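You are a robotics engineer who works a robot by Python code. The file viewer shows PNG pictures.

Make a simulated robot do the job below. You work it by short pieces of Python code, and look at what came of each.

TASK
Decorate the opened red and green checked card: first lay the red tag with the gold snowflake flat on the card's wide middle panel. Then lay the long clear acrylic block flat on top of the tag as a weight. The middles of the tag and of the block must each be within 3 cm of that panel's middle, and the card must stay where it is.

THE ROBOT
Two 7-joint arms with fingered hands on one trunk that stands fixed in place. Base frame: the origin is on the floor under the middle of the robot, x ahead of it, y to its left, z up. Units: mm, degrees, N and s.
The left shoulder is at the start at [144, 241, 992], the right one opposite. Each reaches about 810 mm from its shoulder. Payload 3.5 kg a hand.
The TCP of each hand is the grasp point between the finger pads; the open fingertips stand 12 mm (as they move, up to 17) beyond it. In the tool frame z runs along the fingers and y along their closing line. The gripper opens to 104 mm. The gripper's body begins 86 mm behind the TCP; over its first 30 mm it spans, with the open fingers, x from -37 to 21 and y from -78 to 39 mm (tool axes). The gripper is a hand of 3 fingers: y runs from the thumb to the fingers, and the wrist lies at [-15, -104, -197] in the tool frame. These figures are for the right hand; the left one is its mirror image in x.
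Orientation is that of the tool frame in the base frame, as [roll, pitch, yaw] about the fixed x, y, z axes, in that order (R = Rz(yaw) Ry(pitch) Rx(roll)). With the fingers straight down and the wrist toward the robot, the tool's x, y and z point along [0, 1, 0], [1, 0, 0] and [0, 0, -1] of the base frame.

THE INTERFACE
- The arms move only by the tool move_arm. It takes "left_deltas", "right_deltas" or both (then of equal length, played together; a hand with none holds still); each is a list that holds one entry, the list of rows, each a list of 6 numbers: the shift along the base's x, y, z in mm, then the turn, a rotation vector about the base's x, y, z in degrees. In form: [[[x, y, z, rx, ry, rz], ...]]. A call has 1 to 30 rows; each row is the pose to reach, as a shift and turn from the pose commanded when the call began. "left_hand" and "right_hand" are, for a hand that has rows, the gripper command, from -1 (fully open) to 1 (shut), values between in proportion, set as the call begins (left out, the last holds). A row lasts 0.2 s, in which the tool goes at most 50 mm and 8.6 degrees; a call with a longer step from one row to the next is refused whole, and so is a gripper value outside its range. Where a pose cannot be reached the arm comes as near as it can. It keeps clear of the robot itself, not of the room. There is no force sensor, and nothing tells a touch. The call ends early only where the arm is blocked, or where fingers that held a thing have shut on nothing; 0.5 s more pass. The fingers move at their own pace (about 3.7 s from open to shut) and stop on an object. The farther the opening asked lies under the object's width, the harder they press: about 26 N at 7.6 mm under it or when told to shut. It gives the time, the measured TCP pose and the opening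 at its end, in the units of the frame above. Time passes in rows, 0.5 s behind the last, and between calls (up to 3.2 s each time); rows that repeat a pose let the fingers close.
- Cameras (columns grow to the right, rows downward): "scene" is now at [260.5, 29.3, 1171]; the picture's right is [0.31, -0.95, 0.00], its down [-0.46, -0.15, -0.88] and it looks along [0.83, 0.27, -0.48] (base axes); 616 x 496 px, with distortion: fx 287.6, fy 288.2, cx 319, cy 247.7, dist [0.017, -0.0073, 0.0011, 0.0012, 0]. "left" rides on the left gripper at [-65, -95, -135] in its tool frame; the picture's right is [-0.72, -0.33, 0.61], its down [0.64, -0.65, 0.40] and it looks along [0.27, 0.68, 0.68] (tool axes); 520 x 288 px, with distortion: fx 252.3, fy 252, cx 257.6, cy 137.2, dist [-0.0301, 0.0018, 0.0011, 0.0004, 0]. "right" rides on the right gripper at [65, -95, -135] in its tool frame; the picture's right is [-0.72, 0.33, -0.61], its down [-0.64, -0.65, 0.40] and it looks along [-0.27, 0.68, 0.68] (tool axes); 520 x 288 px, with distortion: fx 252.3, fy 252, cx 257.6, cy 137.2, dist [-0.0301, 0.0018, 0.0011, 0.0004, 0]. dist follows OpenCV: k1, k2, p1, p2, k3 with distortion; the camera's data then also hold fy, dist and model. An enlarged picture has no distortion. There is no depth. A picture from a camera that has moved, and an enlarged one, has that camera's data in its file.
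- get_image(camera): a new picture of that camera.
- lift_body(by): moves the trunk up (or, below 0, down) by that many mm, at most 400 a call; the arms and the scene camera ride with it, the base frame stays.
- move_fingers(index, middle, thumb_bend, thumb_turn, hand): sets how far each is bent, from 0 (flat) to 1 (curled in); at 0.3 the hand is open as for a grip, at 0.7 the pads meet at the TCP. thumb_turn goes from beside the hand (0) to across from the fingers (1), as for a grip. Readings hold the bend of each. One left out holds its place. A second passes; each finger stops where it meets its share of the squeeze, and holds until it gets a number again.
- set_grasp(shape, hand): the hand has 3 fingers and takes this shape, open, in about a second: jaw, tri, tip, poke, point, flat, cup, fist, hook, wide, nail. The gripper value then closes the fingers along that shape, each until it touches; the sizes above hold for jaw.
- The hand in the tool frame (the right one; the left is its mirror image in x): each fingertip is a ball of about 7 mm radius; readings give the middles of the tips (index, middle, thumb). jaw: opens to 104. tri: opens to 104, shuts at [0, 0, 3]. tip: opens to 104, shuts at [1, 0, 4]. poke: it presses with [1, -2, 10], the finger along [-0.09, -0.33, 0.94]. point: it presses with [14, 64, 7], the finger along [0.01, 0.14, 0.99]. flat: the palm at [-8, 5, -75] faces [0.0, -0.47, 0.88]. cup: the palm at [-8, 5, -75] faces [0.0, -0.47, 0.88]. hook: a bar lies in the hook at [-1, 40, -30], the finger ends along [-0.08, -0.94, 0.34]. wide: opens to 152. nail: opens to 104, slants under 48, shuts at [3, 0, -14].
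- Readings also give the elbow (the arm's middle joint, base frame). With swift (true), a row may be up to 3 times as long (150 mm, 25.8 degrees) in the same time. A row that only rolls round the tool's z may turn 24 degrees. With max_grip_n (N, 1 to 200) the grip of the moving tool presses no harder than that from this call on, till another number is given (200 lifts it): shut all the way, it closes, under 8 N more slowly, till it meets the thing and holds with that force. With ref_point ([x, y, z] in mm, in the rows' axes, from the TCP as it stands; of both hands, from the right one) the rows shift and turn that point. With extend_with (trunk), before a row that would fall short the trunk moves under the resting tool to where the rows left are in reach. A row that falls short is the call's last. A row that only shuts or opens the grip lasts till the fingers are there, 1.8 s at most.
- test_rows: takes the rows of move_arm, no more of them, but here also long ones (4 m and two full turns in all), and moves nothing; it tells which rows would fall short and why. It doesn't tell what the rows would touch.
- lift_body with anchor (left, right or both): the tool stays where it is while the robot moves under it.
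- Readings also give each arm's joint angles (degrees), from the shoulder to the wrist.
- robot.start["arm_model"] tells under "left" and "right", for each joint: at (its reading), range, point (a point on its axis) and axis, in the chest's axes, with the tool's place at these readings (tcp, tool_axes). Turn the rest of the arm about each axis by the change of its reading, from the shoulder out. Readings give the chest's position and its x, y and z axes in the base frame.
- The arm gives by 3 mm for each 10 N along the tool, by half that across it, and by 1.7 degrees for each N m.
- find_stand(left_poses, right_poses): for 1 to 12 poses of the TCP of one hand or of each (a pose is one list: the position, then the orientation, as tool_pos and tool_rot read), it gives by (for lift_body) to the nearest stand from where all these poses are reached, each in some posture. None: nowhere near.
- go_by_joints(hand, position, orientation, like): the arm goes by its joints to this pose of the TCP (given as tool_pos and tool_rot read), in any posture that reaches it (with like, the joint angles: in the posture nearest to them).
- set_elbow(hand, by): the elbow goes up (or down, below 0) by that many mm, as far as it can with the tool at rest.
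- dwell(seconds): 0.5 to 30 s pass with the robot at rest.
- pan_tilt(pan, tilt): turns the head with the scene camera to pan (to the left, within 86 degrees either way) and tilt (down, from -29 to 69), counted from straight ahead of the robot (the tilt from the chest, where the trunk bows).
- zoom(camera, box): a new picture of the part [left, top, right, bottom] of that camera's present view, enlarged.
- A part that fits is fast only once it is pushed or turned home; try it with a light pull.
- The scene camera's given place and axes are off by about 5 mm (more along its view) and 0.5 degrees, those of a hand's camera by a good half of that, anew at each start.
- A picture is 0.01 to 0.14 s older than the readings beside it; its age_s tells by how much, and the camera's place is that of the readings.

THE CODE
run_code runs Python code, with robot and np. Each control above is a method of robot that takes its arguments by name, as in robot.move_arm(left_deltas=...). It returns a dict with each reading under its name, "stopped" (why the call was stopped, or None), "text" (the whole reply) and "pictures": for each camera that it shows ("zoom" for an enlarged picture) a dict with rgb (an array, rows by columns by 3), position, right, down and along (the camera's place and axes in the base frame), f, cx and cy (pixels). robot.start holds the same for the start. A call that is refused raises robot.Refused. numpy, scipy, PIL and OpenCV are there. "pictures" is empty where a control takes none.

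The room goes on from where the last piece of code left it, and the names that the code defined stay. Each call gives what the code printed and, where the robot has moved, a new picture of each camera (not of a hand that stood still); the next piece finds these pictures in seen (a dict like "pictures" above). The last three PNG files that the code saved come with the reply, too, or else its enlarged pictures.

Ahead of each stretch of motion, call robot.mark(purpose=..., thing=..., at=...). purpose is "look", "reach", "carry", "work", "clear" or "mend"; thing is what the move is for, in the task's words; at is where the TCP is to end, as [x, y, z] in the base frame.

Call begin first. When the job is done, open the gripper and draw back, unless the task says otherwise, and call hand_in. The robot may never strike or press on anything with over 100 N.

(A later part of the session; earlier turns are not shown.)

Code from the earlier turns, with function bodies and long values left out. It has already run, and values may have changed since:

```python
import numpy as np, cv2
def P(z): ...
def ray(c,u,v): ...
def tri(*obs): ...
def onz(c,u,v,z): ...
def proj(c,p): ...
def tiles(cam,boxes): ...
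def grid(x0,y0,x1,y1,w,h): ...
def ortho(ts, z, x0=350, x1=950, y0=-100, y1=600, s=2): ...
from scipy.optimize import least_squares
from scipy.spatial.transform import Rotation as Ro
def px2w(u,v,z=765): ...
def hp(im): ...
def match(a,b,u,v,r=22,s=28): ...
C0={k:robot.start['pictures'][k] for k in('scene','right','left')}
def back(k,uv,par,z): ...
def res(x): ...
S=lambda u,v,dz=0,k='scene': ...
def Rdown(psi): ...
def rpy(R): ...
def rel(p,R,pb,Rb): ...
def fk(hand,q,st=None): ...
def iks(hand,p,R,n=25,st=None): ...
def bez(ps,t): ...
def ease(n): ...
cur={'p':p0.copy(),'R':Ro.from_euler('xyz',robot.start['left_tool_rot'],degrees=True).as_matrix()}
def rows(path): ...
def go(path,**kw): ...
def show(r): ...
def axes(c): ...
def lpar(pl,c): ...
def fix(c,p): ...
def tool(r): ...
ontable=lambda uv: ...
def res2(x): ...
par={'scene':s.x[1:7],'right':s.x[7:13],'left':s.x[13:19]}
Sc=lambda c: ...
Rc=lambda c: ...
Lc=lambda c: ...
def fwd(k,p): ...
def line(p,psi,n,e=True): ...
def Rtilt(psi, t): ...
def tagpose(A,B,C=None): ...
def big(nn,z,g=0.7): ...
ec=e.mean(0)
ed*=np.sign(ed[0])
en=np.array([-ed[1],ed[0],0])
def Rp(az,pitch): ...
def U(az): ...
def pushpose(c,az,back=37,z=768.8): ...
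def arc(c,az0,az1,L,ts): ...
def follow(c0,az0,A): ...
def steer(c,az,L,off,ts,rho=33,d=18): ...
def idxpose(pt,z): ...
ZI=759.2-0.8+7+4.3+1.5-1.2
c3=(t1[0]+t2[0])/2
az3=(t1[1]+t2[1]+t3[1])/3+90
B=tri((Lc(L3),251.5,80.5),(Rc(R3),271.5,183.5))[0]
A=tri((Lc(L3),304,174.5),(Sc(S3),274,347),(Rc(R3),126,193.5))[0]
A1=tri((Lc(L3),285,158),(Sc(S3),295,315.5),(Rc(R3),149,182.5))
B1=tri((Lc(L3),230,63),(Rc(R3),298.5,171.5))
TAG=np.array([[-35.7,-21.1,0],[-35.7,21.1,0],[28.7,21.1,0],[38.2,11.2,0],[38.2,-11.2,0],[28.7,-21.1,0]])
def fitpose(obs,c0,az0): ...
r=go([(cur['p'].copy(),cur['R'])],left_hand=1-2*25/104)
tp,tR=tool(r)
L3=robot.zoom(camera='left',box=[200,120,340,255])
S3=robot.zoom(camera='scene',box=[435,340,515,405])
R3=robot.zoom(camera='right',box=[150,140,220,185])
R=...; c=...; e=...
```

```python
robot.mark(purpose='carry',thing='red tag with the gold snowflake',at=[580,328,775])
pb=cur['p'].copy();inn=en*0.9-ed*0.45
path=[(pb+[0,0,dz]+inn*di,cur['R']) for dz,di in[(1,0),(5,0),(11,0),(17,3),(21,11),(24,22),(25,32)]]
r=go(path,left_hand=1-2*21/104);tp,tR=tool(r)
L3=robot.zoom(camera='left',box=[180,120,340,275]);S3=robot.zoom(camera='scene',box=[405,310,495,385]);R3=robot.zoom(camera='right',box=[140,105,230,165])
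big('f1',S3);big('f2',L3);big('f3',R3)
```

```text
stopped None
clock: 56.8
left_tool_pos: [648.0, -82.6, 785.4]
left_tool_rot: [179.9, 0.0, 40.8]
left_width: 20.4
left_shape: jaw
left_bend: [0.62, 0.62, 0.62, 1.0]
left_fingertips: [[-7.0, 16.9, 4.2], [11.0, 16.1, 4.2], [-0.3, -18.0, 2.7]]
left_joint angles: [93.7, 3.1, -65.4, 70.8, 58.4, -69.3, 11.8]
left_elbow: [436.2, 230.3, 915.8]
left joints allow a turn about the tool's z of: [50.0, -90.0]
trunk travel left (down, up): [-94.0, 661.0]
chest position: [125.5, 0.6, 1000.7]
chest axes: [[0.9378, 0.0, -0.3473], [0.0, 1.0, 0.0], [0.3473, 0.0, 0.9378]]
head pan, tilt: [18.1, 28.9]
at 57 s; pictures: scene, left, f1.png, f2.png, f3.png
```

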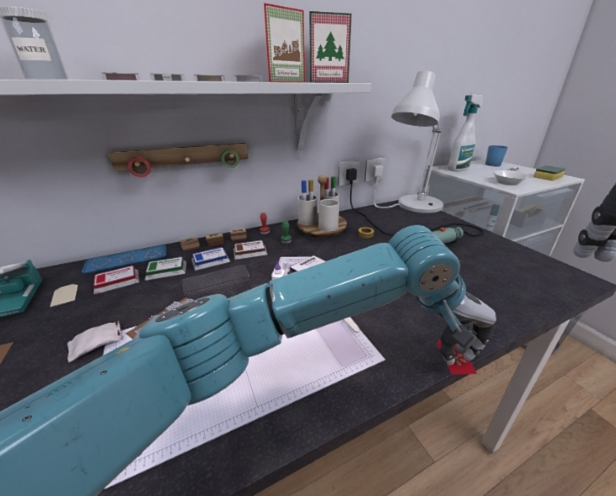

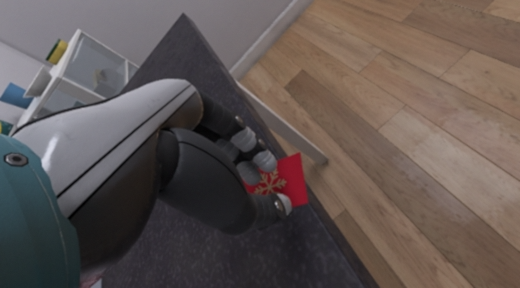

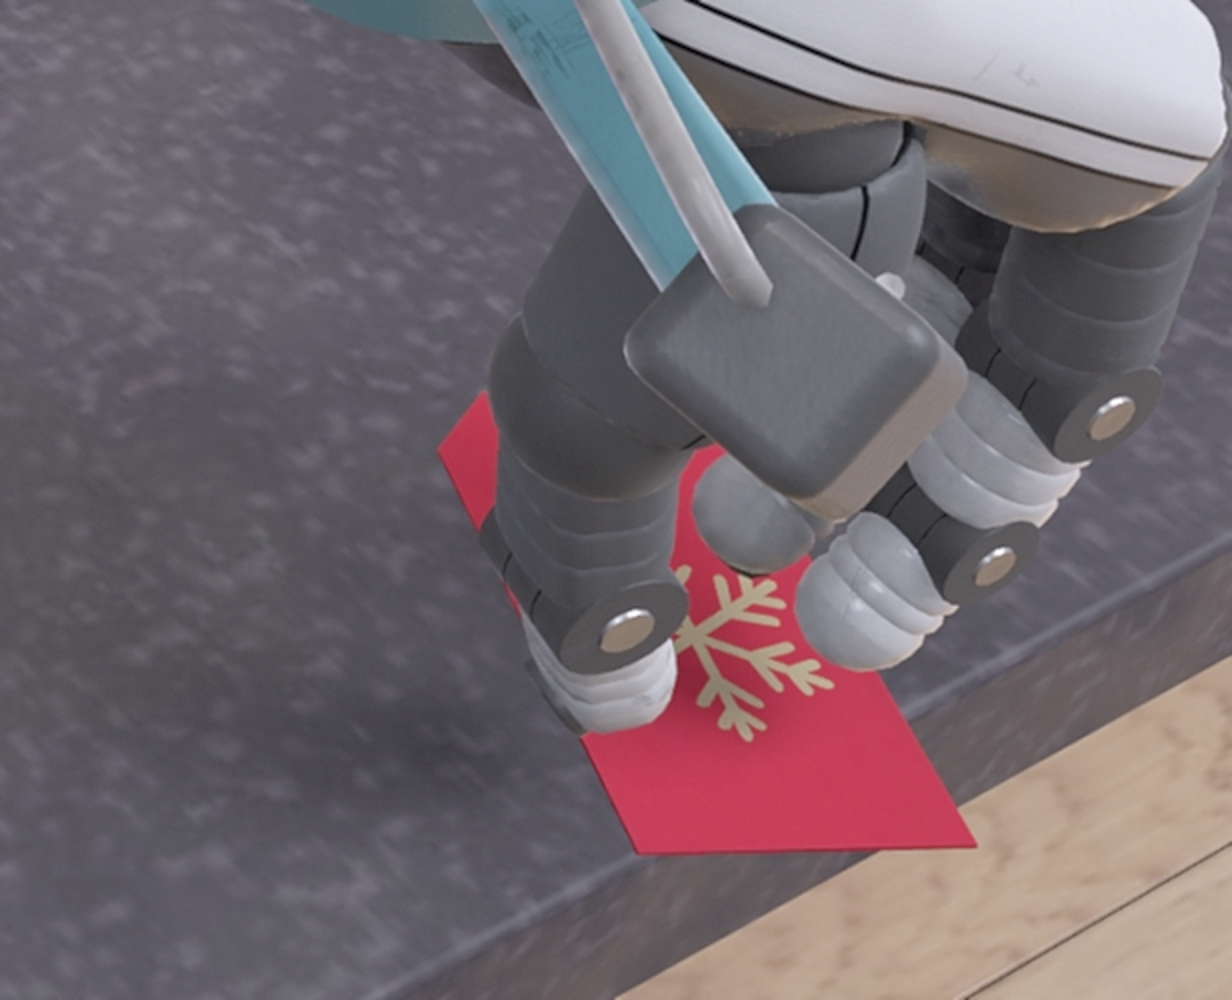

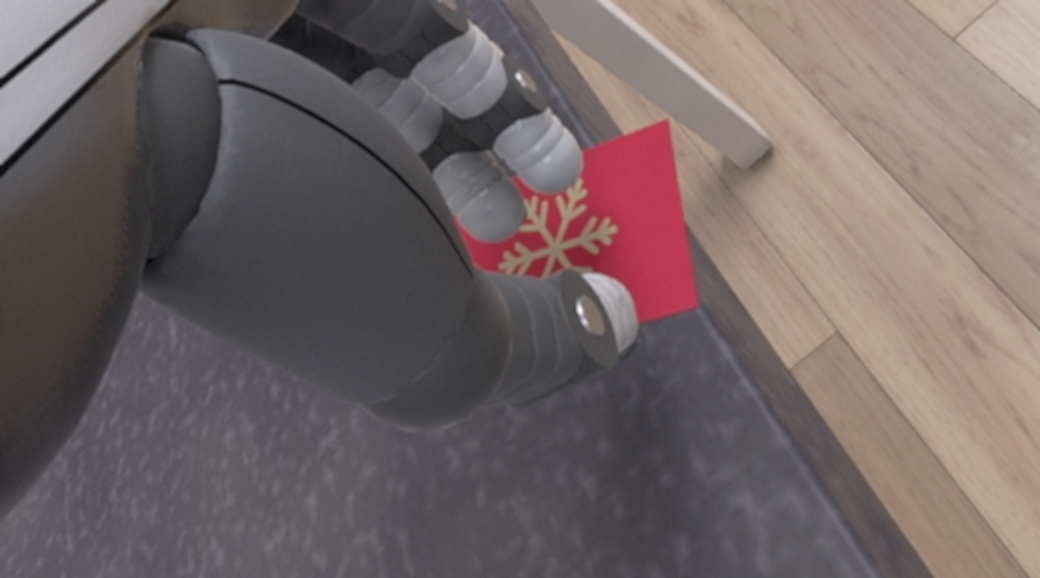

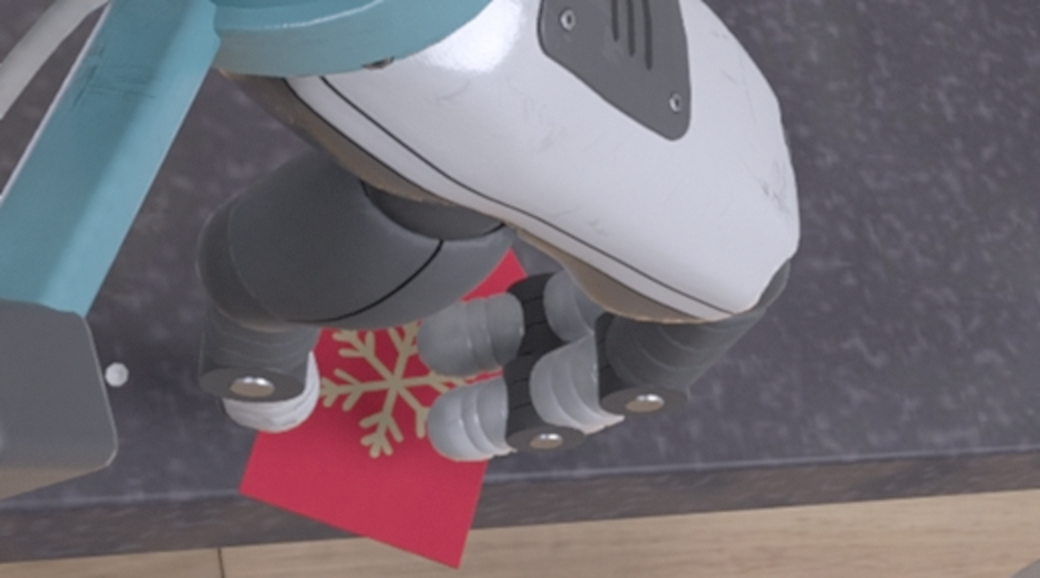

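```python
t1=tagpose(*[onz(Lc(L3),*p,759.2) for p in[(349,153),(334.5,59.5),(319,161)]])
t2=tagpose(*[onz(Sc(S3),*p,759.2) for p in[(318.5,426),(489,423),(218.5,226)]])
t3=tagpose(*[onz(Rc(R3),*p,759.2) for p in[(120,246),(230,284.5),(129.5,216)]])
c3=(t1[0]+t2[0])/2;az3=(t1[1]+2*t2[1]+t3[1])/4+90;Rt_=Rdown(az3-90)
print(t1,t2,t3,'en',[(t[0]-ec)@en for t in(t1,t2,t3)],'ed',(c3-ec)@ed)
curR={'p':np.array(robot.start['right_tool_pos'])+[0,-100,15],'R':Ro.from_euler('xyz',robot.start['right_tool_rot'],degrees=True).as_matrix()}
print(r['right_tool_pos'],r['right_tool_rot'],r['right_joint angles'],r['right_elbow'])
def rowsR(path): return [[rel(p,R,curR['p'],curR['R']) for p,R in path]]
ZT=757.34
pan=np.array([S(*p,3.5) for p in[(399,642),(515,564),(634,744),(514,824)]]);PC=pan.mean(0);print(pan,PC,np.degrees(np.arctan2(*(pan[0]-pan[3]+pan[1]-pan[2])[1::-1])))
for dz in(8,10,12,15):
    print(dz,[S(*p,dz) for p in[(366,278),(446,362),(232,567),(152,489)]],[S(*p,dz,'left') for p in[(384,298),(458,378),(248,584),(171,508)]])
ZT=758.3
G=np.array([633,-100,760.])
for azg in(30,40):
  for azp in(40,48):
    sq=[(G-U(azg)*70+[0,0,60],Rp(azg,35)),(G-U(azg)*40,Rp(azg,15)),(G,Rp(azg,15)),(G+[0,10,50],Rp(azg,25)),([610,120,850],Rp(azp,35)),([585,325,830],Rp(azp,45)),([580,320,782],Rp(azp,45)),([550,290,800],Rp(azp,65))]
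    print(azg,azp,robot.test_rows(right_deltas=rowsR(sq),left_deltas=rows([([700,50,850],Rdown(-40)),([640,300,900],Rdown(0))]+[([718,435,850],Rdown(44))]*6))['text'].split('\n')[0])
for p,R in(sq[2],sq[6]): print(iks('right',np.array(p,float),R,n=20)[:6])
```

```text
(array([669.5, -85.5, 759.2]), np.float64(-70.2), np.float64(41.4)) (array([671.3, -85.4, 759.2]), np.float64(-70.0), np.float64(42.5)) (array([671. , -86.8, 759.2]), np.float64(-69.8), np.float64(42.5)) en [np.float64(23.26662458897612), np.float64(24.612626360955634), np.float64(23.41216624642496)] ed 75.54005485617495
[502.5, -133.7, 1039.6] [-180.0, 0.0, 90.0] [142.3, 38.1, -75.7, 113.9, -89.1, 101.8, -104.6] [355.8, -405.4, 1131.1]
[[628.  400.  760.8]
 [667.5 342.9 760.8]
 [578.5 283.6 760.8]
 [538.  342.8 760.8]] [603.    342.325 760.8  ] 33.057607337653714
8 [array([802.8, 412.9, 765.3]), array([762. , 373.7, 765.3]), array([659.8, 477.4, 765.3]), array([697.5, 516.4, 765.3])] [array([801.4, 407.4, 765.3]), array([761.2, 370.2, 765.3]), array([657.7, 475.8, 765.3]), array([695.9, 514.5, 765.3])]
10 [array([800.1, 411. , 767.3]), array([759.6, 372. , 767.3]), array([657.8, 475.2, 767.3]), array([695.4, 514. , 767.3])] [array([798.9, 407.1, 767.3]), array([758.9, 370.1, 767.3]), array([655.9, 475.2, 767.3]), array([693.9, 513.7, 767.3])]
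12 [array([797.4, 409.1, 769.3]), array([757.1, 370.3, 769.3]), array([655.8, 473. , 769.3]), array([693.2, 511.6, 769.3])] [array([796.4, 406.8, 769.3]), array([756.6, 370. , 769.3]), array([654.1, 474.7, 769.3]), array([691.9, 512.9, 769.3])]
15 [array([793.4, 406.3, 772.3]), array([753.3, 367.8, 772.3]), array([652.8, 469.6, 772.3]), array([690. , 508. , 772.3])] [array([792.7, 406.5, 772.3]), array([753.1, 369.9, 772.3]), array([651.4, 473.8, 772.3]), array([688.9, 511.8, 772.3])]
30 40 right hand would fall short: row 1, 2, 5, 6, 7, 8 (row 1: joint 4 at its end (1 is at the shoulder); short by 117.0 mm and 31.0 degrees; the last pose is in reach with the trunk moved by 100.0 mm; with extend_with the robot looks for a place from which the rows are in reach)
30 48 right hand would fall short: row 1, 2, 6, 7, 8 (row 1: joint 4 at its end (1 is at the shoulder); short by 117.0 mm and 31.0 degrees; the last pose is in reach with the trunk moved by 50.0 mm; with extend_with the robot looks for a place from which the rows are in reach)
40 40 right hand would fall short: row 5, 6, 7, 8 (row 5: joint 5, 7 at its end (1 is at the shoulder); short by 78.0 mm and 4.0 degrees; the last pose is in reach with the trunk moved by 100.0 mm; with extend_with the robot looks for a place from which the rows are in reach)
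40 48 right hand would fall short: row 6, 7, 8 (row 6: joint 5, 7 at its end (1 is at the shoulder); short by 185.0 mm and 9.0 degrees; the last pose is in reach with the trunk moved by 50.0 mm; with extend_with the robot looks for a place from which the rows are in reach)
[(49.4, [52.0, 44.0, -64.0, 95.0, 59.0, 37.0, -11.0], [279.0, -430.0, 798.0]), (49.4, [49.0, 42.0, -59.0, 95.0, 55.0, 35.0, -8.0], [271.0, -425.0, 789.0]), (21.2, [25.0, -2.0, 4.0, 95.0, 110.0, -44.0, -100.0], [197.0, -233.0, 694.0]), (12.2, [100.0, 37.0, -135.0, 95.0, 100.0, 76.0, -19.0], [389.0, -406.0, 927.0]), (5.7, [28.0, -17.0, 20.0, 95.0, 93.0, -61.0, -96.0], [211.0, -160.0, 708.0]), (2.1, [35.0, 32.0, -36.0, 95.0, -162.0, -25.0, -162.0], [234.0, -387.0, 743.0])]
[(5.5, [87.0, -18.0, -92.0, 66.0, -15.0, -37.0, 86.0], [399.0, -122.0, 879.0]), (0.9, [64.0, -22.0, -64.0, 66.0, -16.0, -31.0, 45.0], [340.0, -103.0, 806.0]), (0.3, [70.0, -20.0, -72.0, 67.0, 164.0, 32.0, -122.0], [360.0, -113.0, 822.0]), (0.1, [82.0, -18.0, -86.0, 66.0, 164.0, 36.0, -102.0], [390.0, -122.0, 860.0]), (0.1, [67.0, -21.0, -68.0, 66.0, 164.0, 32.0, -128.0], [351.0, -109.0, 814.0]), (0.1, [62.0, -23.0, -62.0, 66.0, -15.0, -30.0, 42.0], [334.0, -100.0, 802.0])]
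at 57 s; pictures: scene
```

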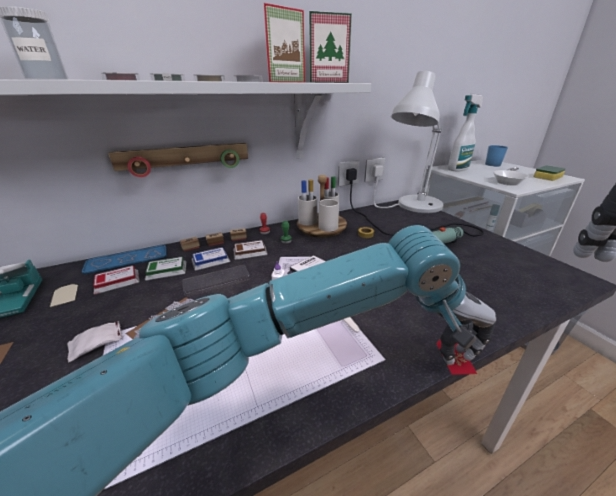

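```python
import time
Pp=PC-U(33)*24+U(-57)*7
def fs(poses): return robot.find_stand(right_poses=[[float(a) for a in np.r_[p,rpy(R)]] for p,R in poses])['text']
for azp in(50,57,64,72,80):
    o=iks('right',np.r_[Pp[:2],785],Rp(azp,45),n=14)
    print(azp,fs([(np.r_[Pp[:2],785],Rp(azp,45))]),fs([(np.r_[Pp[:2],800]-U(azp)*35,Rp(azp,55))]),o[:3])
```

```text
50 by: 0.0 by: 100.0 [(5.1, [83.0, -18.0, -86.0, 64.0, -14.0, -32.0, 78.0], [393.0, -121.0, 868.0]), (3.8, [97.0, -19.0, -105.0, 64.0, -13.0, -35.0, 104.0], [411.0, -115.0, 924.0]), (0.6, [66.0, -22.0, -63.0, 64.0, -11.0, -28.0, 42.0], [346.0, -102.0, 814.0])]
57 by: 0.0 by: 100.0 []
64 by: 0.0 by: None [(7.7, [93.0, -15.0, -96.0, 59.0, -21.0, -12.0, 100.0], [414.0, -133.0, 905.0]), (7.7, [85.0, -15.0, -84.0, 59.0, 5.0, -11.0, 59.0], [402.0, -134.0, 875.0]), (6.8, [98.0, -16.0, -104.0, 59.0, 147.0, 15.0, -59.0], [418.0, -130.0, 926.0])]
72 by: 0.0 by: None [(7.0, [92.0, -16.0, -92.0, 51.0, 1.0, 3.0, 73.0], [411.0, -130.0, 901.0]), (6.5, [96.0, -16.0, -101.0, 51.0, 64.0, 6.0, 20.0], [416.0, -128.0, 919.0]), (6.5, [96.0, -16.0, -101.0, 51.0, -117.0, -6.0, -160.0], [416.0, -128.0, 919.0])]
80 by: None by: None [(3.4, [94.0, -20.0, -94.0, 39.0, -3.0, 19.0, 78.0], [406.0, -112.0, 911.0])]
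at 57 s; pictures: scene
```

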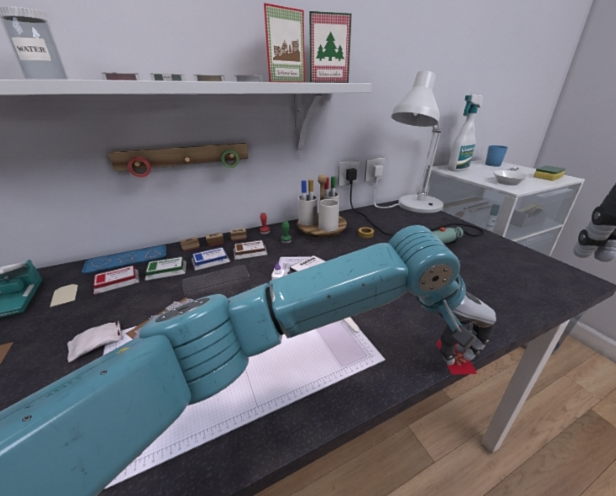

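```python
def LW(n): return rows([([700,50,850],Rdown(-40)),([640,300,900],Rdown(0))]+[([718,435,850],Rdown(44))]*(n-2))
for azg,azp,midp in[(45,57,45),(45,64,45),(50,64,55),(50,72,45),(50,72,58),(50,64,25)]:
    sq=[(G-U(azg)*60+[0,0,70],Rp(azg,40)),(G-U(azg)*40,Rp(azg,15)),(G,Rp(azg,15)),(G+[0,10,50],Rp(azg,25)),([610,120,850],Rp(azp,midp)),(np.r_[Pp[:2],830],Rp(azp,45)),(np.r_[Pp[:2],785],Rp(azp,45)),(np.r_[Pp[:2],800]-U(azp)*35,Rp(azp,55))]
    print(azg,azp,midp,robot.test_rows(right_deltas=rowsR(sq),left_deltas=LW(len(sq)))['text'].split('\n')[0])
```

```text
45 57 45 right hand would fall short: row 8 (row 8: joint 2, 5, 7 at its end (1 is at the shoulder); short by 37.0 mm and 10.0 degrees; the last pose is in reach with the trunk moved by 50.0 mm; with extend_with the robot looks for a place from which the rows are in reach)
45 64 45 every row is in reach
50 64 55 every row is in reach
50 72 45 every row is in reach
50 72 58 every row is in reach
50 64 25 every row is in reach
at 57 s; pictures: scene
```

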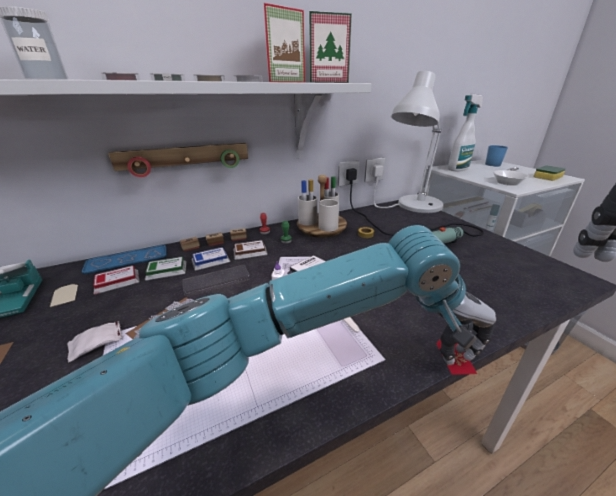

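```python
Rq=Rtilt(-52,-5);fi=np.array([-6.5,17.0,4.2])
q0=c3+Rt_[:,0]*48+Rt_[:,1]*-0.5
pl,_=idxpose(q0,ZI+3);pa=cur['p'].copy();Ra=cur['R'];w=Ro.from_matrix(Rq@Ra.T).as_rotvec()
path=[(bez([pa,pl+[0,0,12],pl],t),Ro.from_rotvec(w*t).as_matrix()@Ra) for t in ease(5)]+[idxpose(q0,ZI+0.3)]
path+=[idxpose(q0-Rt_[:,0]*19.2*t,ZI+0.3) for t in ease(6)]
robot.mark(purpose='mend',thing='red tag with the gold snowflake',at=path[-1][0].round(1).tolist())
r=go(path);tp,tR=tool(r)
L3=robot.zoom(camera='left',box=[230,90,430,240]);S3=robot.zoom(camera='scene',box=[415,332,500,402]);R3=robot.zoom(camera='right',box=[130,112,230,187])
```

```text
stopped None
clock: 59.6
left_tool_pos: [693.0, -58.4, 774.1]
left_tool_rot: [-175.3, 0.0, 38.0]
left_width: 21.0
left_shape: jaw
left_bend: [0.62, 0.62, 0.62, 1.0]
left_fingertips: [[-7.0, 16.9, 4.2], [10.8, 18.1, 4.8], [-0.3, -18.0, 2.7]]
left_joint angles: [103.5, -0.8, -77.5, 48.4, 79.0, -62.5, -4.7]
left_elbow: [442.7, 207.2, 960.4]
left joints allow a turn about the tool's z of: [20.0, -80.0]
trunk travel left (down, up): [-94.0, 661.0]
chest position: [125.6, 0.7, 999.9]
chest axes: [[0.9375, 0.0, -0.3481], [0.0, 1.0, -0.0001], [0.3481, 0.0001, 0.9375]]
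head pan, tilt: [18.1, 28.9]
at 60 s; pictures: scene, left, 239_zoom.png, 240_zoom.png, 241_zoom.png
```

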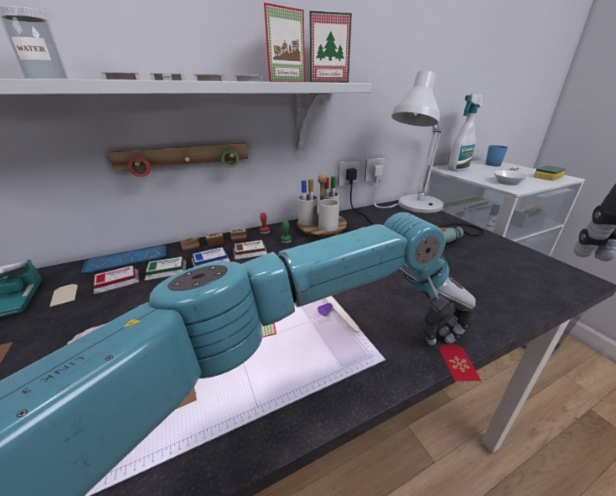

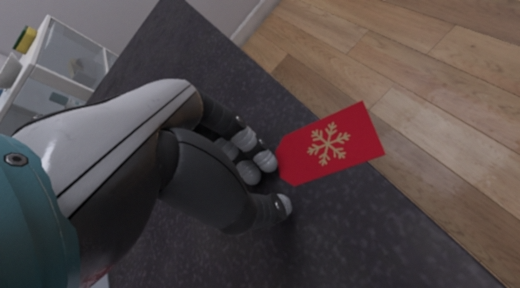

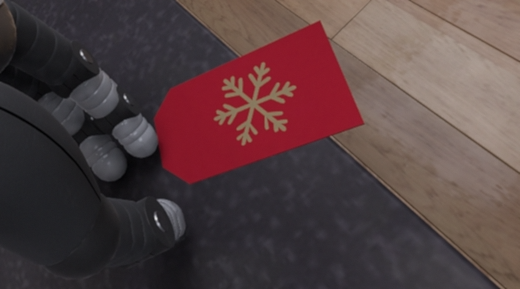

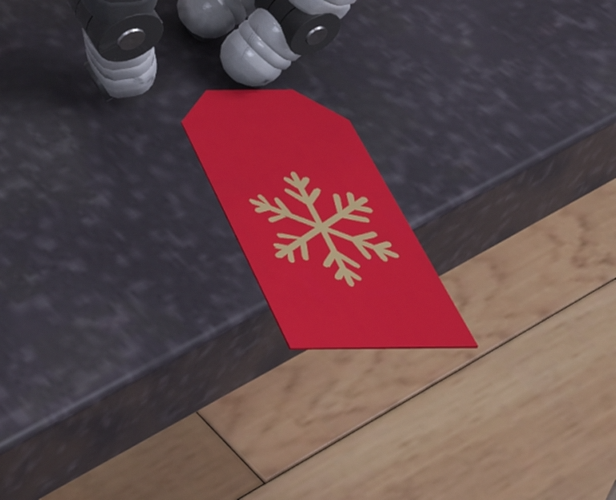

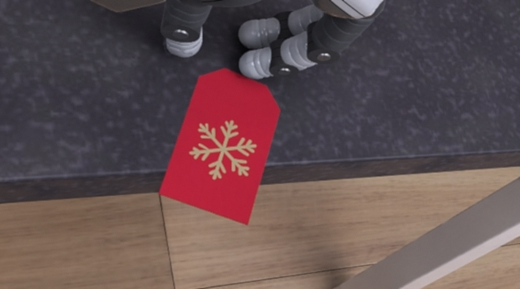

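```python
t1=tagpose(*[onz(Lc(L3),*p,759.2) for p in[(363,123),(320,20),(190,184)]])
t2=tagpose(*[onz(Sc(S3),*p,759.2) for p in[(290,348),(478,346),(180,121)]])
t3=tagpose(*[onz(Rc(R3),*p,759.2) for p in[(160,193),(248,224),(192,93)]])
c3=(t1[0]+t2[0]+t3[0])/3;az3=(t1[1]+2*t2[1]+t3[1])/4+90;Rt_=Rdown(az3-90)
print(t1,t2,t3,'en',[(t[0]-ec)@en for t in(t1,t2,t3)],'corners en',((c3+TAG@Rt_.T-ec)@en).round(1))
AZ=46
G=c3+Rt_@np.array([-23.5,7,0]);print('G',G,(G-ec)@en)
Rk=Rp(AZ,15)
for nme,f in(('index',[6,7,4]),('middle',[-11,7,4]),('thumb',[0,-8,3])):
    q=G+Rk@np.array(f);print(nme,(Rt_.T@(q-c3)).round(1),round((q-ec)@en,1))
BC=np.array([726.4,441.6,0]);BPSI=44.7
N=21
pa=cur['p']+Rt_[:,0]*2+[0,0,3];pb=cur['p']+Rt_[:,0]*3+[0,0,13];Ra=cur['R'];w=Ro.from_matrix(Rdown(BPSI)@Ra.T).as_rotvec()
pathL=[(pa,Ra),(pb,Ra)]+[(bez([pb,[660,20,915],[640,380,950],BC+[0,0,835]],t),Ro.from_rotvec(w*t).as_matrix()@Ra) for t in ease(N-2)]
pre=G-U(AZ)*42+[0,0,3];w=Ro.from_matrix(Rk@curR['R'].T).as_rotvec()
pathR=[(bez([curR['p'],[575,-130,900],pre],t),Ro.from_rotvec(w*t).as_matrix()@curR['R']) for t in ease(N)]
print([ (p.round().tolist()) for p,R in pathL])
print(max(np.linalg.norm(pathL[i+1][0]-pathL[i][0]) for i in range(N-1)))
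ext=[(G,Rk),(G+[0,10,50],Rp(AZ,20)),([610,120,840],Rp(64,30)),(np.r_[Pp[:2],830],Rp(64,45)),(np.r_[Pp[:2],785],Rp(64,45)),(np.r_[Pp[:2],800]-U(64)*35,Rp(64,55))]
print(robot.test_rows(right_deltas=rowsR(pathR+ext),left_deltas=rows(pathL+[pathL[-1]]*len(ext)))['text'])
```

```text
(array([659.4, -88.7, 759.2]), np.float64(-70.8), np.float64(41.5)) (array([659.3, -89.6, 759.2]), np.float64(-70.6), np.float64(42.5)) (array([659.4, -90.9, 759.2]), np.float64(-70.3), np.float64(41.9)) en [np.float64(13.851970412786851), np.float64(13.146042479438602), np.float64(12.299576483455475)] corners en [-10.1 -28.2  29.9  42.8  52.4  48.1]
G [ 639.53235084 -104.15033426  759.2       ] -11.128061796764117
index [-21.1  -0.9  -5.7] -5.6
middle [-13.5  14.3  -5.7] -5.2
thumb [-22.8   6.6   8.5] -10.3
[[694.0, -58.0, 773.0], [695.0, -58.0, 783.0], [692.0, -50.0, 795.0], [688.0, -38.0, 809.0], [684.0, -22.0, 824.0], [679.0, -0.0, 840.0], [675.0, 27.0, 855.0], [671.0, 59.0, 869.0], [668.0, 95.0, 882.0], [666.0, 135.0, 892.0], [665.0, 177.0, 899.0], [666.0, 219.0, 903.0], [668.0, 260.0, 904.0], [672.0, 299.0, 902.0], [677.0, 335.0, 897.0], [684.0, 365.0, 889.0], [692.0, 390.0, 879.0], [701.0, 410.0, 868.0], [710.0, 425.0, 856.0], [719.0, 435.0, 845.0], [726.0, 442.0, 835.0]]
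42.562394111704215
every row is in reach
left fingertips at the last pose, as now bent (base frame): [[742.0, 450.0, 830.0], [731.0, 463.0, 830.0], [713.0, 430.0, 831.0]]
right fingertips at the last pose, as now bent (base frame): [[588.0, 339.0, 831.0], [604.0, 333.0, 831.0], [551.0, 250.0, 765.0]]
at 60 s; pictures: scene
```

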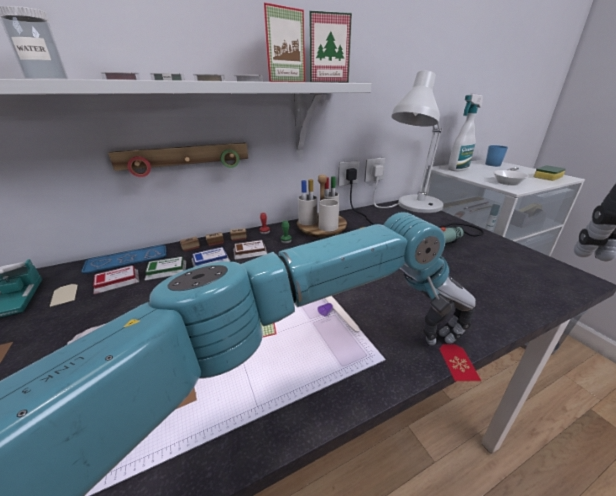

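```python
def showR(r):
    print('stopped',r['stopped']);print('\n'.join(l for l in r['text'].split('\n') if not l.startswith('left')))
def goR(path,**kw):
    r=robot.move_arm(right_deltas=rowsR(path),**kw)
    curR['p'],curR['R']=np.array(path[-1][0],float),path[-1][1];showR(r);return r
def toolR(r): return np.array(r['right_tool_pos']),Ro.from_euler('xyz',r['right_tool_rot'],degrees=True).as_matrix()
def rpar(c):
    Q=axes(c)@axes(C0['right']).T;return np.r_[Q@par['right'][:3],Q@par['right'][3:]]
Rc=lambda c:fix(c,rpar(c))
robot.mark(purpose='reach',thing='red tag with the gold snowflake',at=G.round(1).tolist())
r=go(pathL,left_hand=1-2*72/104,right_deltas=rowsR(pathR),right_hand=1-2*26/104)
curR['p'],curR['R']=pathR[-1];showR(r)
rp,rR=toolR(r)
S3=robot.zoom(camera='scene',box=[420,335,540,432]);R3=robot.zoom(camera='right',box=[180,70,360,240])
```

```text
stopped None
clock: 64.8
left_tool_pos: [726.4, 442.0, 836.0]
left_tool_rot: [-180.0, 0.0, 134.8]
left_width: 72.0
left_shape: jaw
left_bend: [0.42, 0.43, 0.42, 0.99]
left_fingertips: [[-6.0, 42.3, 4.1], [11.4, 42.9, 3.6], [-0.4, -44.1, 4.1]]
left_joint angles: [110.7, 46.9, -82.2, 65.9, 53.8, -80.6, 64.2]
left_elbow: [371.2, 441.7, 999.3]
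left joints allow a turn about the tool's z of: [80.0, -40.0]
trunk travel left (down, up): [-94.0, 661.0]
chest position: [125.7, 0.6, 1000.1]
chest axes: [[0.9375, 0.0, -0.3479], [0.0, 1.0, 0.0], [0.3479, 0.0, 0.9375]]
head pan, tilt: [18.1, 28.9]
stopped None
clock: 64.8
right_tool_pos: [611.6, -133.4, 761.6]
right_tool_rot: [104.9, 0.0, 136.2]
right_width: 24.9
right_shape: jaw
right_bend: [0.6, 0.6, 0.6, 1.0]
right_fingertips: [[5.7, 20.0, 3.8], [-10.9, 19.3, 4.0], [0.0, -21.4, 3.3]]
right_joint angles: [37.5, 43.0, -41.6, 94.4, -158.8, -33.8, -155.9]
right_elbow: [233.0, -432.6, 777.0]
right joints allow a turn about the tool's z of: [60.0, -30.0]
trunk travel left (down, up): [-94.0, 661.0]
chest position: [125.7, 0.6, 1000.1]
chest axes: [[0.9375, 0.0, -0.3479], [0.0, 1.0, 0.0], [0.3479, 0.0, 0.9375]]
head pan, tilt: [18.1, 28.9]
at 65 s; pictures: scene, right, left, 246_zoom.png, 247_zoom.png
```

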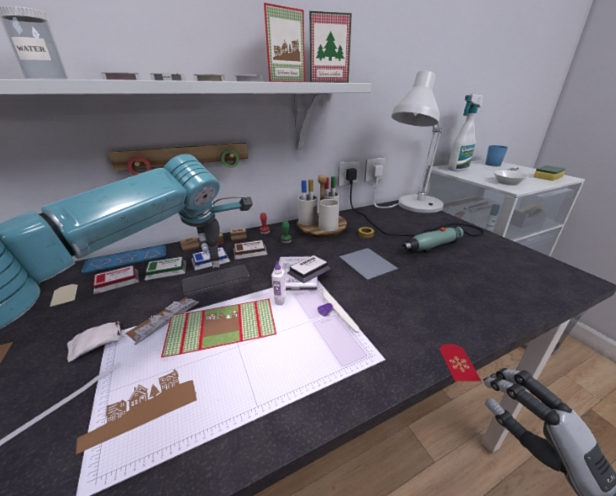

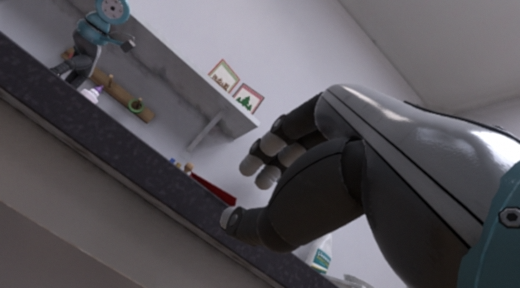

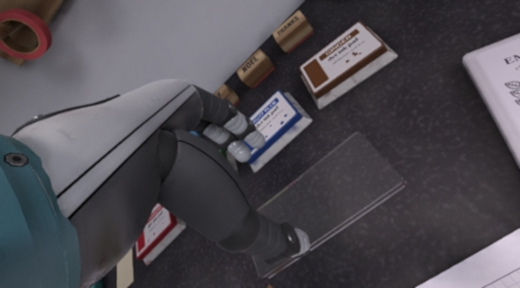

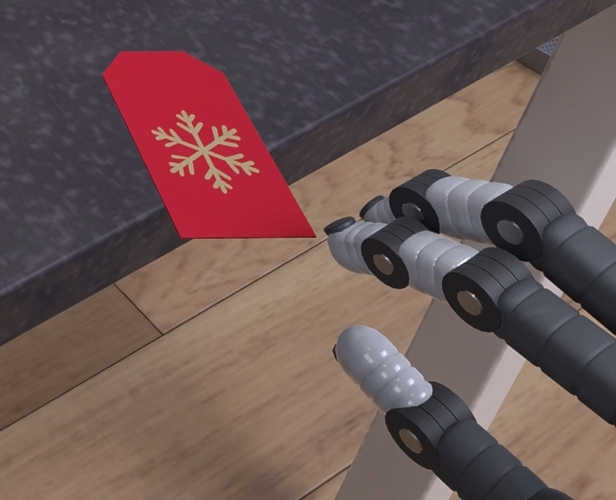

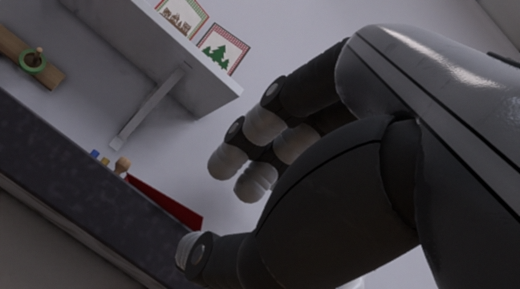

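```python
print(tri((Sc(S3),181,238),(Rc(R3),125,172)),tri((Sc(S3),316,236),(Rc(R3),203,217)),(c3+TAG@Rt_.T)[:2].round(1))
for f in r['right_fingertips']:
    q=rp+rR@np.array(f);print(q.round(1),proj(Sc(S3),q).round(),proj(Rc(R3),q).round())
print(tri((Sc(S3),350,246),(Rc(R3),222,166)))
print(robot.test_rows(right_deltas=rowsR(ext))['text'])
```

```text
(array([617.2, -80.6, 759.7]), [1.0, 1.0]) (array([ 631.4, -120.4,  760. ]), [0.8, 0.8]) [[ 618.7  -81.7  759.2]
 [ 632.7 -121.5  759.2]]
[ 613.6 -123.1  780. ] [351. 246.] [224. 164.]
[ 625.6 -134.6  779.2] [387. 225.] [249. 188.]
[ 610.  -135.1  740.1] [359. 353.] [197. 252.]
(array([ 614.1, -122.9,  779.1]), [0.2, 0.2])
every row is in reach
right fingertips at the last pose, as now bent (base frame): [[574.0, 312.0, 808.0], [590.0, 304.0, 808.0], [565.0, 279.0, 785.0]]
at 65 s; pictures: scene
```

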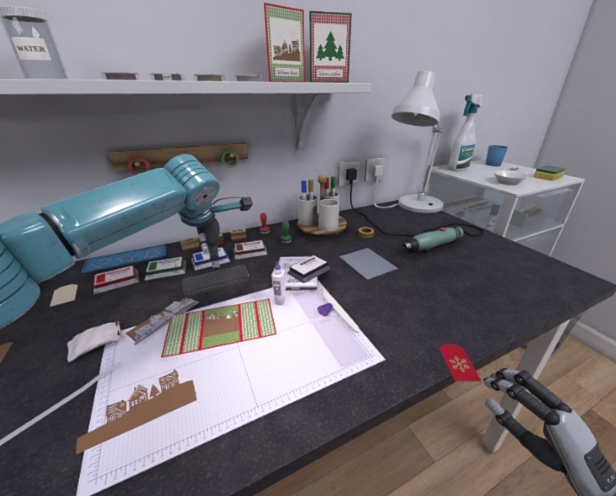

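```python
def lineR(p,Rb,n):
    a=curR['p'].copy();Ra=curR['R'];w=Ro.from_matrix(Rb@Ra.T).as_rotvec()
    return [(a+(np.array(p)-a)*t,Ro.from_rotvec(w*t).as_matrix()@Ra) for t in ease(n)]
r=goR(lineR(curR['p']+U(AZ)*40.5-ed*1+[0,0,-0.2],Rk,6))
r=goR([(curR['p'].copy(),Rk)],right_hand=1,max_grip_n=10);rp,rR=toolR(r)
S3=robot.zoom(camera='scene',box=[425,335,515,410]);R3=robot.zoom(camera='right',box=[180,130,320,240])
```

```text
stopped None
clock: 67.0
right_tool_pos: [639.0, -105.0, 762.2]
right_tool_rot: [105.0, 0.0, 136.0]
right_width: 24.9
right_shape: jaw
right_bend: [0.6, 0.6, 0.6, 1.0]
right_fingertips: [[5.7, 20.0, 3.8], [-10.9, 19.3, 4.0], [0.0, -21.4, 3.3]]
right_joint angles: [44.1, 38.1, -46.5, 89.7, -156.5, -31.8, -158.6]
right_elbow: [260.3, -410.6, 770.3]
right joints allow a turn about the tool's z of: [60.0, -40.0]
trunk travel left (down, up): [-94.0, 661.0]
chest position: [125.6, -0.8, 999.6]
chest axes: [[0.9375, 0.0, -0.348], [0.0, 1.0, 0.0], [0.348, 0.0, 0.9375]]
head pan, tilt: [18.1, 28.9]
stopped None
clock: 68.8
right_tool_pos: [639.1, -105.1, 762.5]
right_tool_rot: [105.0, 0.0, 136.0]
right_width: 0.3
right_shape: jaw
right_bend: [0.7, 0.71, 0.7, 1.0]
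right_fingertips: [[6.2, 3.0, 4.1], [-10.9, 5.3, 3.1], [-0.2, -6.9, 3.2]]
right_joint angles: [44.1, 38.1, -46.4, 89.6, -156.5, -31.8, -158.6]
right_elbow: [260.3, -410.6, 770.3]
right joints allow a turn about the tool's z of: [60.0, -40.0]
trunk travel left (down, up): [-94.0, 661.0]
chest position: [125.6, -0.8, 999.6]
chest axes: [[0.9375, 0.0, -0.348], [0.0, 1.0, 0.0], [0.348, 0.0, 0.9375]]
head pan, tilt: [18.1, 28.9]
at 69 s; pictures: scene, right, 253_zoom.png, 254_zoom.png
```

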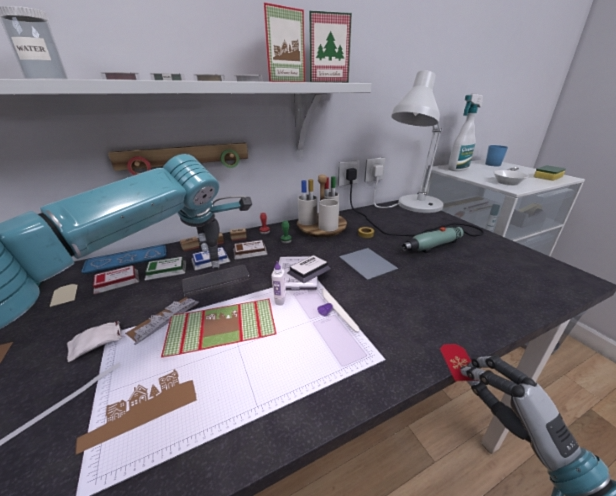

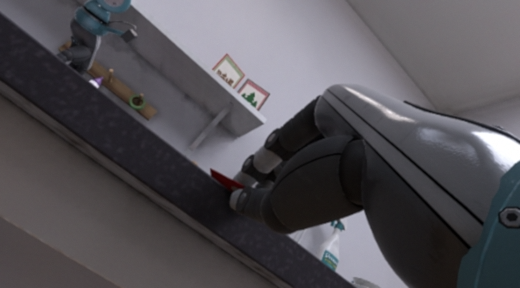

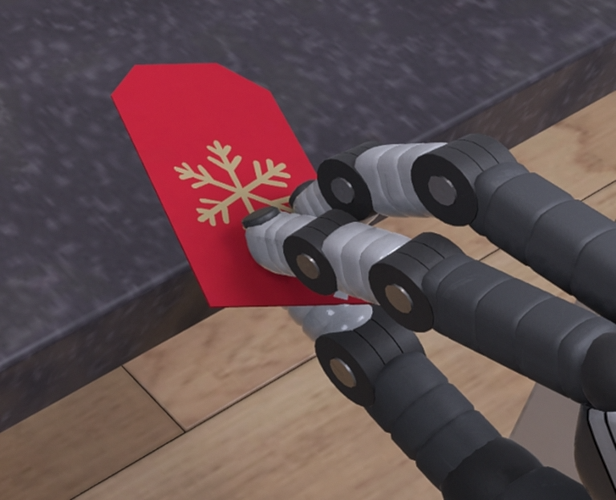

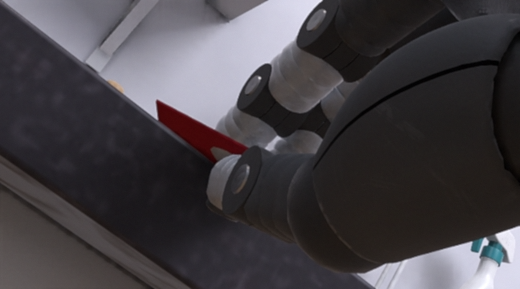

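```python
robot.mark(purpose='carry',thing='red tag with the gold snowflake',at=[float(Pp[0]),float(Pp[1]),785])
pb=curR['p'].copy()
path=[(pb+[0,0,dz]+inn*di,Rk) for dz,di in[(4,0),(11,0),(20,1),(29,7),(36,18),(41,32)]]
r=goR(path);rp,rR=toolR(r)
S3=robot.zoom(camera='scene',box=[410,305,500,380]);R3=robot.zoom(camera='right',box=[150,120,320,250])
```

```text
stopped None
clock: 70.3
right_tool_pos: [648.6, -73.1, 803.6]
right_tool_rot: [105.0, -0.1, 136.1]
right_width: 0.3
right_shape: jaw
right_bend: [0.71, 0.71, 0.71, 1.0]
right_fingertips: [[4.7, 4.1, 3.8], [-11.0, 5.7, 3.3], [-0.3, -5.5, 3.1]]
right_joint angles: [47.1, 35.4, -45.0, 94.8, -155.5, -22.4, -159.9]
right_elbow: [277.1, -401.0, 769.8]
right joints allow a turn about the tool's z of: [50.0, -40.0]
trunk travel left (down, up): [-94.0, 661.0]
chest position: [125.6, -0.8, 999.5]
chest axes: [[0.9375, -0.0001, -0.3481], [0.0001, 1.0, 0.0], [0.3481, 0.0, 0.9375]]
head pan, tilt: [18.1, 28.9]
at 70 s; pictures: scene, right, 257_zoom.png, 258_zoom.png
```

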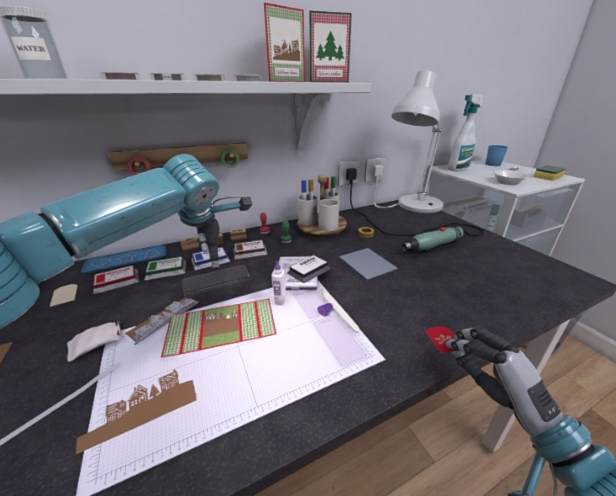

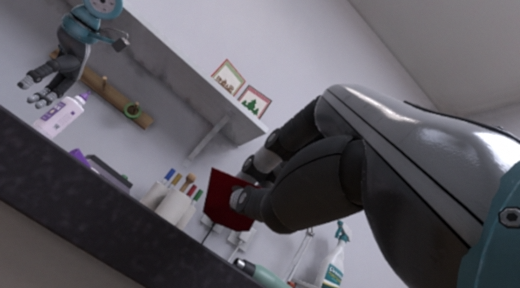

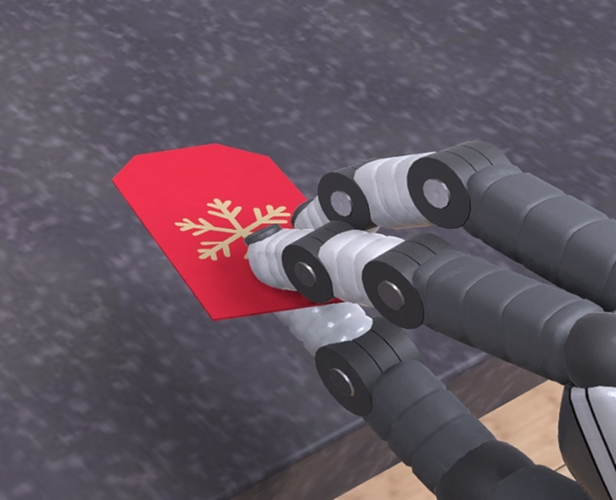

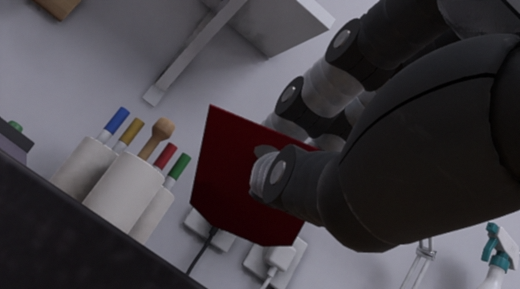

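```python
c,R,e=fitpose([(Sc(S3),0,213,319),(Sc(S3),5,112,178),(Sc(S3),4,136,153),(Sc(S3),3,216,143),(Sc(S3),2,269,156),(Rc(R3),0,209,104),(Rc(R3),5,190,203),(Rc(R3),4,212,225),(Rc(R3),3,263,246),(Rc(R3),2,293,246)],c3+[10,30,40],az3)
print(e);print((c+TAG@R.T).round(1));TH=(c+TAG@R.T-rp)@rR;print(TH.round(1));cH=rR.T@(c-rp);RH=rR.T@R;print(cH,RH.round(2))
print('pinch in tag',R.T@(rp+rR@np.array([0,0,3.3])-c))
CAM=np.array([65,-95,-135.]);WR=np.array([-15,-104,-197.])
def report(Rh):
    Rw=Rh@RH;azt=np.degrees(np.arctan2(Rw[1,0],Rw[0,0]));azy=np.degrees(np.arctan2(Rw[1,1],Rw[0,1]))+90
    print(' tag az %.0f/%.0f slope %.0f roll %.0f'%(azt,azy,np.degrees(np.arcsin(-Rw[2,0])),np.degrees(np.arcsin(Rw[2,1]))),'corner z',(TH@Rh.T)[:,2].round(),'cam',(Rh@CAM).round(),'wrist',(Rh@WR).round())
def Rr(az,pitch,roll): return Rp(az,pitch)@Ro.from_euler('z',roll,degrees=True).as_matrix()
for a in[(64,45,0),(64,45,15),(64,45,-15),(64,42,20),(60,38,25),(55,35,30)]:
    print(a);report(Rr(*a))
```

```text
0.3618087499649297
[[628.3 -51.7 801.5]
 [643.2 -90.7 807.7]
 [702.1 -70.8 790.7]
 [707.2 -58.7 786.8]
 [699.3 -38.  783.4]
 [687.1 -31.8 784.5]]
[[ 29.5  -1.8   1.8]
 [ -8.3  -0.2 -16.9]
 [-36.9  -2.3  40.8]
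 [-32.3  -3.   53.6]
 [-12.2  -3.8  63.6]
 [  0.8  -3.8  59.5]]
[-5.28516658 -2.16155284 24.42503354] [[-0.44 -0.9  -0.02]
 [-0.03  0.04 -1.  ]
 [ 0.9  -0.44 -0.04]]
pinch in tag [-21.3291344    4.71667156  -1.30129685]
(64, 45, 0)
 tag az 28/46 slope 41 roll 20 corner z [ -3.  12. -30. -40. -48. -45.] cam [-130. -118.   28.] wrist [ -80. -198.   66.]
(64, 45, 15)
 tag az 25/37 slope 47 roll 10 corner z [  3.  10. -37. -46. -50. -45.] cam [-144.  -95.   42.] wrist [-105. -186.   66.]
(64, 45, -15)
 tag az 32/56 slope 35 roll 30 corner z [ -8.  13. -24. -34. -45. -45.] cam [-110. -138.   19.] wrist [ -54. -205.   71.]
(64, 42, 20)
 tag az 27/33 slope 47 roll 5 corner z [  5.   9. -38. -46. -48. -42.] cam [-148.  -89.   41.] wrist [-114. -184.   55.]
(60, 38, 25)
 tag az 26/26 slope 46 roll 0 corner z [  7.   7. -39. -46. -46. -39.] cam [-157.  -74.   37.] wrist [-135. -173.   42.]
(55, 35, 30)
 tag az 23/18 slope 46 roll -5 corner z [ 10.   6. -40. -46. -44. -36.] cam [-165.  -54.   37.] wrist [-157. -156.   33.]
at 70 s; pictures: none, as the robot has not moved
```

```python
Rpl=Rr(66,42,23);report(Rpl)
ZC=762.0
footH=(TH[3]+TH[4])/2;Rw=Rpl@RH;azt=np.degrees(np.arctan2(Rw[1,1],Rw[0,1]))+90
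FOOT=np.r_[PC[:2],ZC]+U(azt)*37
low=(TH@Rpl.T)[:,2].min();Pl=FOOT-Rpl@footH;Pl[2]=ZC-low;print('place TCP',Pl,azt)
pa=curR['p'].copy();Ra=curR['R'];w=Ro.from_matrix(Rpl@Ra.T).as_rotvec();pe=Pl+[0,0,7]
path=[(bez([pa,[615,40,850],[600,290,880],pe],t),Ro.from_rotvec(w*t).as_matrix()@Ra) for t in ease(17)]
for p,R_ in path[::2]:
    cm=p+R_@CAM;wr=p+R_@WR;print(p.round(),'tag low',round((p+TH@R_.T)[:,2].min()),'cam',round((cm-ec)@en),round(cm[2]),'wrist',round((wr-ec)@en),round(wr[2]))
th=np.array([0,-17,3.2])
def thumbpose(D,h,R_=Rpl): return FOOT-U(azt)*np.sqrt(D*D-h*h)+[0,0,h]-R_@th,R_
ext=[(Pl,Rpl),thumbpose(76,44),thumbpose(79,13),thumbpose(95,14),(thumbpose(110,14)[0]+[0,-20,50],Rpl),([560,50,880],Rr(50,42,10))]
t=robot.test_rows(right_deltas=rowsR(path+ext))['text'];print(t)
```

```text
tag az 29/33 slope 49 roll 4 corner z [  6.   9. -40. -47. -49. -42.] cam [-146.  -90.   44.] wrist [-112. -185.   56.]
place TCP [601.97630322 337.78093949 810.70422492] 33.119380477838746
[645. -62. 808.] tag low 786 cam -135 754 wrist -195 762
[636. -24. 820.] tag low 796 cam -118 776 wrist -176 785
[627.  32. 834.] tag low 805 cam -88 802 wrist -145 812
[618. 102. 846.] tag low 813 cam -49 828 wrist -103 839
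[610. 175. 852.] tag low 815 cam -4 850 wrist -56 861
[605. 241. 852.] tag low 810 cam 38 864 wrist -10 876
[603. 292. 844.] tag low 799 cam 73 869 wrist 27 881
[602. 323. 831.] tag low 784 cam 95 867 wrist 51 879
[602. 338. 818.] tag low 769 cam 107 862 wrist 64 874
right hand would fall short: row 11, 12, 13, 14, 15, 16, 17, 18, 19, 20, 21, 22, 23 (row 11: joint 5, 7 at its end (1 is at the shoulder); short by 33.0 mm and 2.0 degrees; another posture of the arm reaches the last pose; with extend_with the robot looks for a place from which the rows are in reach)
right fingertips at the last pose, as now bent (base frame): [[561.0, 58.0, 881.0], [572.0, 47.0, 880.0], [558.0, 50.0, 874.0]]
at 70 s; pictures: scene
```

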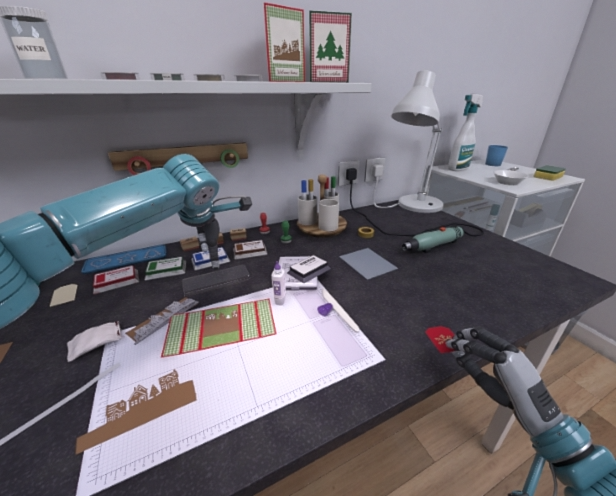

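```python
def plan(az,pt,ro,k=1.0,n=17):
    global azt,FOOT
    R_=Rr(az,pt,ro);Rw=R_@RH
    a1=np.degrees(np.arctan2(Rw[1,1],Rw[0,1]))+90;a2=np.degrees(np.arctan2(Rw[1,0],Rw[0,0]));azt=(a1+a2)/2
    FOOT=np.r_[PC[:2],ZC]+U(azt)*37
    Pl=FOOT-R_@footH;Pl[2]=ZC-(TH@R_.T)[:,2].min()
    w=Ro.from_matrix(R_@Ra.T).as_rotvec()
    path=[(bez([pa,[615,40,850],[600,290,880],Pl+[0,0,7]],t),Ro.from_rotvec(w*(1-(1-t)**k)).as_matrix()@Ra) for t in ease(n)]
    ext=[(Pl,R_),thumbpose(76,44,R_),thumbpose(79,13,R_),thumbpose(95,14,R_),(thumbpose(110,14,R_)[0]+[0,-20,50],R_),([560,50,880],Rr(50,42,0))]
    return path,ext
for a in[(64,45,0,1),(64,45,0,2),(66,44,10,1),(66,44,10,2),(66,42,23,2),(70,45,12,2),(72,45,20,2),(68,48,15,2)]:
    path,ext=plan(*a);print(a,round(azt),robot.test_rows(right_deltas=rowsR(path+ext))['text'].split('\n')[0][:200])
```

```text
(64, 45, 0, 1) 37 every row is in reach
(64, 45, 0, 2) 37 every row is in reach
(66, 44, 10, 1) 35 every row is in reach
(66, 44, 10, 2) 35 every row is in reach
(66, 42, 23, 2) 31 right hand would fall short: row 12, 13, 14, 15, 16, 17, 18, 19, 20, 21, 22, 23 (row 12: joint 5, 7 at its end (1 is at the shoulder); short by 19.0 mm and 1.0 degrees; another posture of the arm reac
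(70, 45, 12, 2) 38 every row is in reach
(72, 45, 20, 2) 37 every row is in reach
(68, 48, 15, 2) 34 every row is in reach
at 70 s; pictures: scene
```

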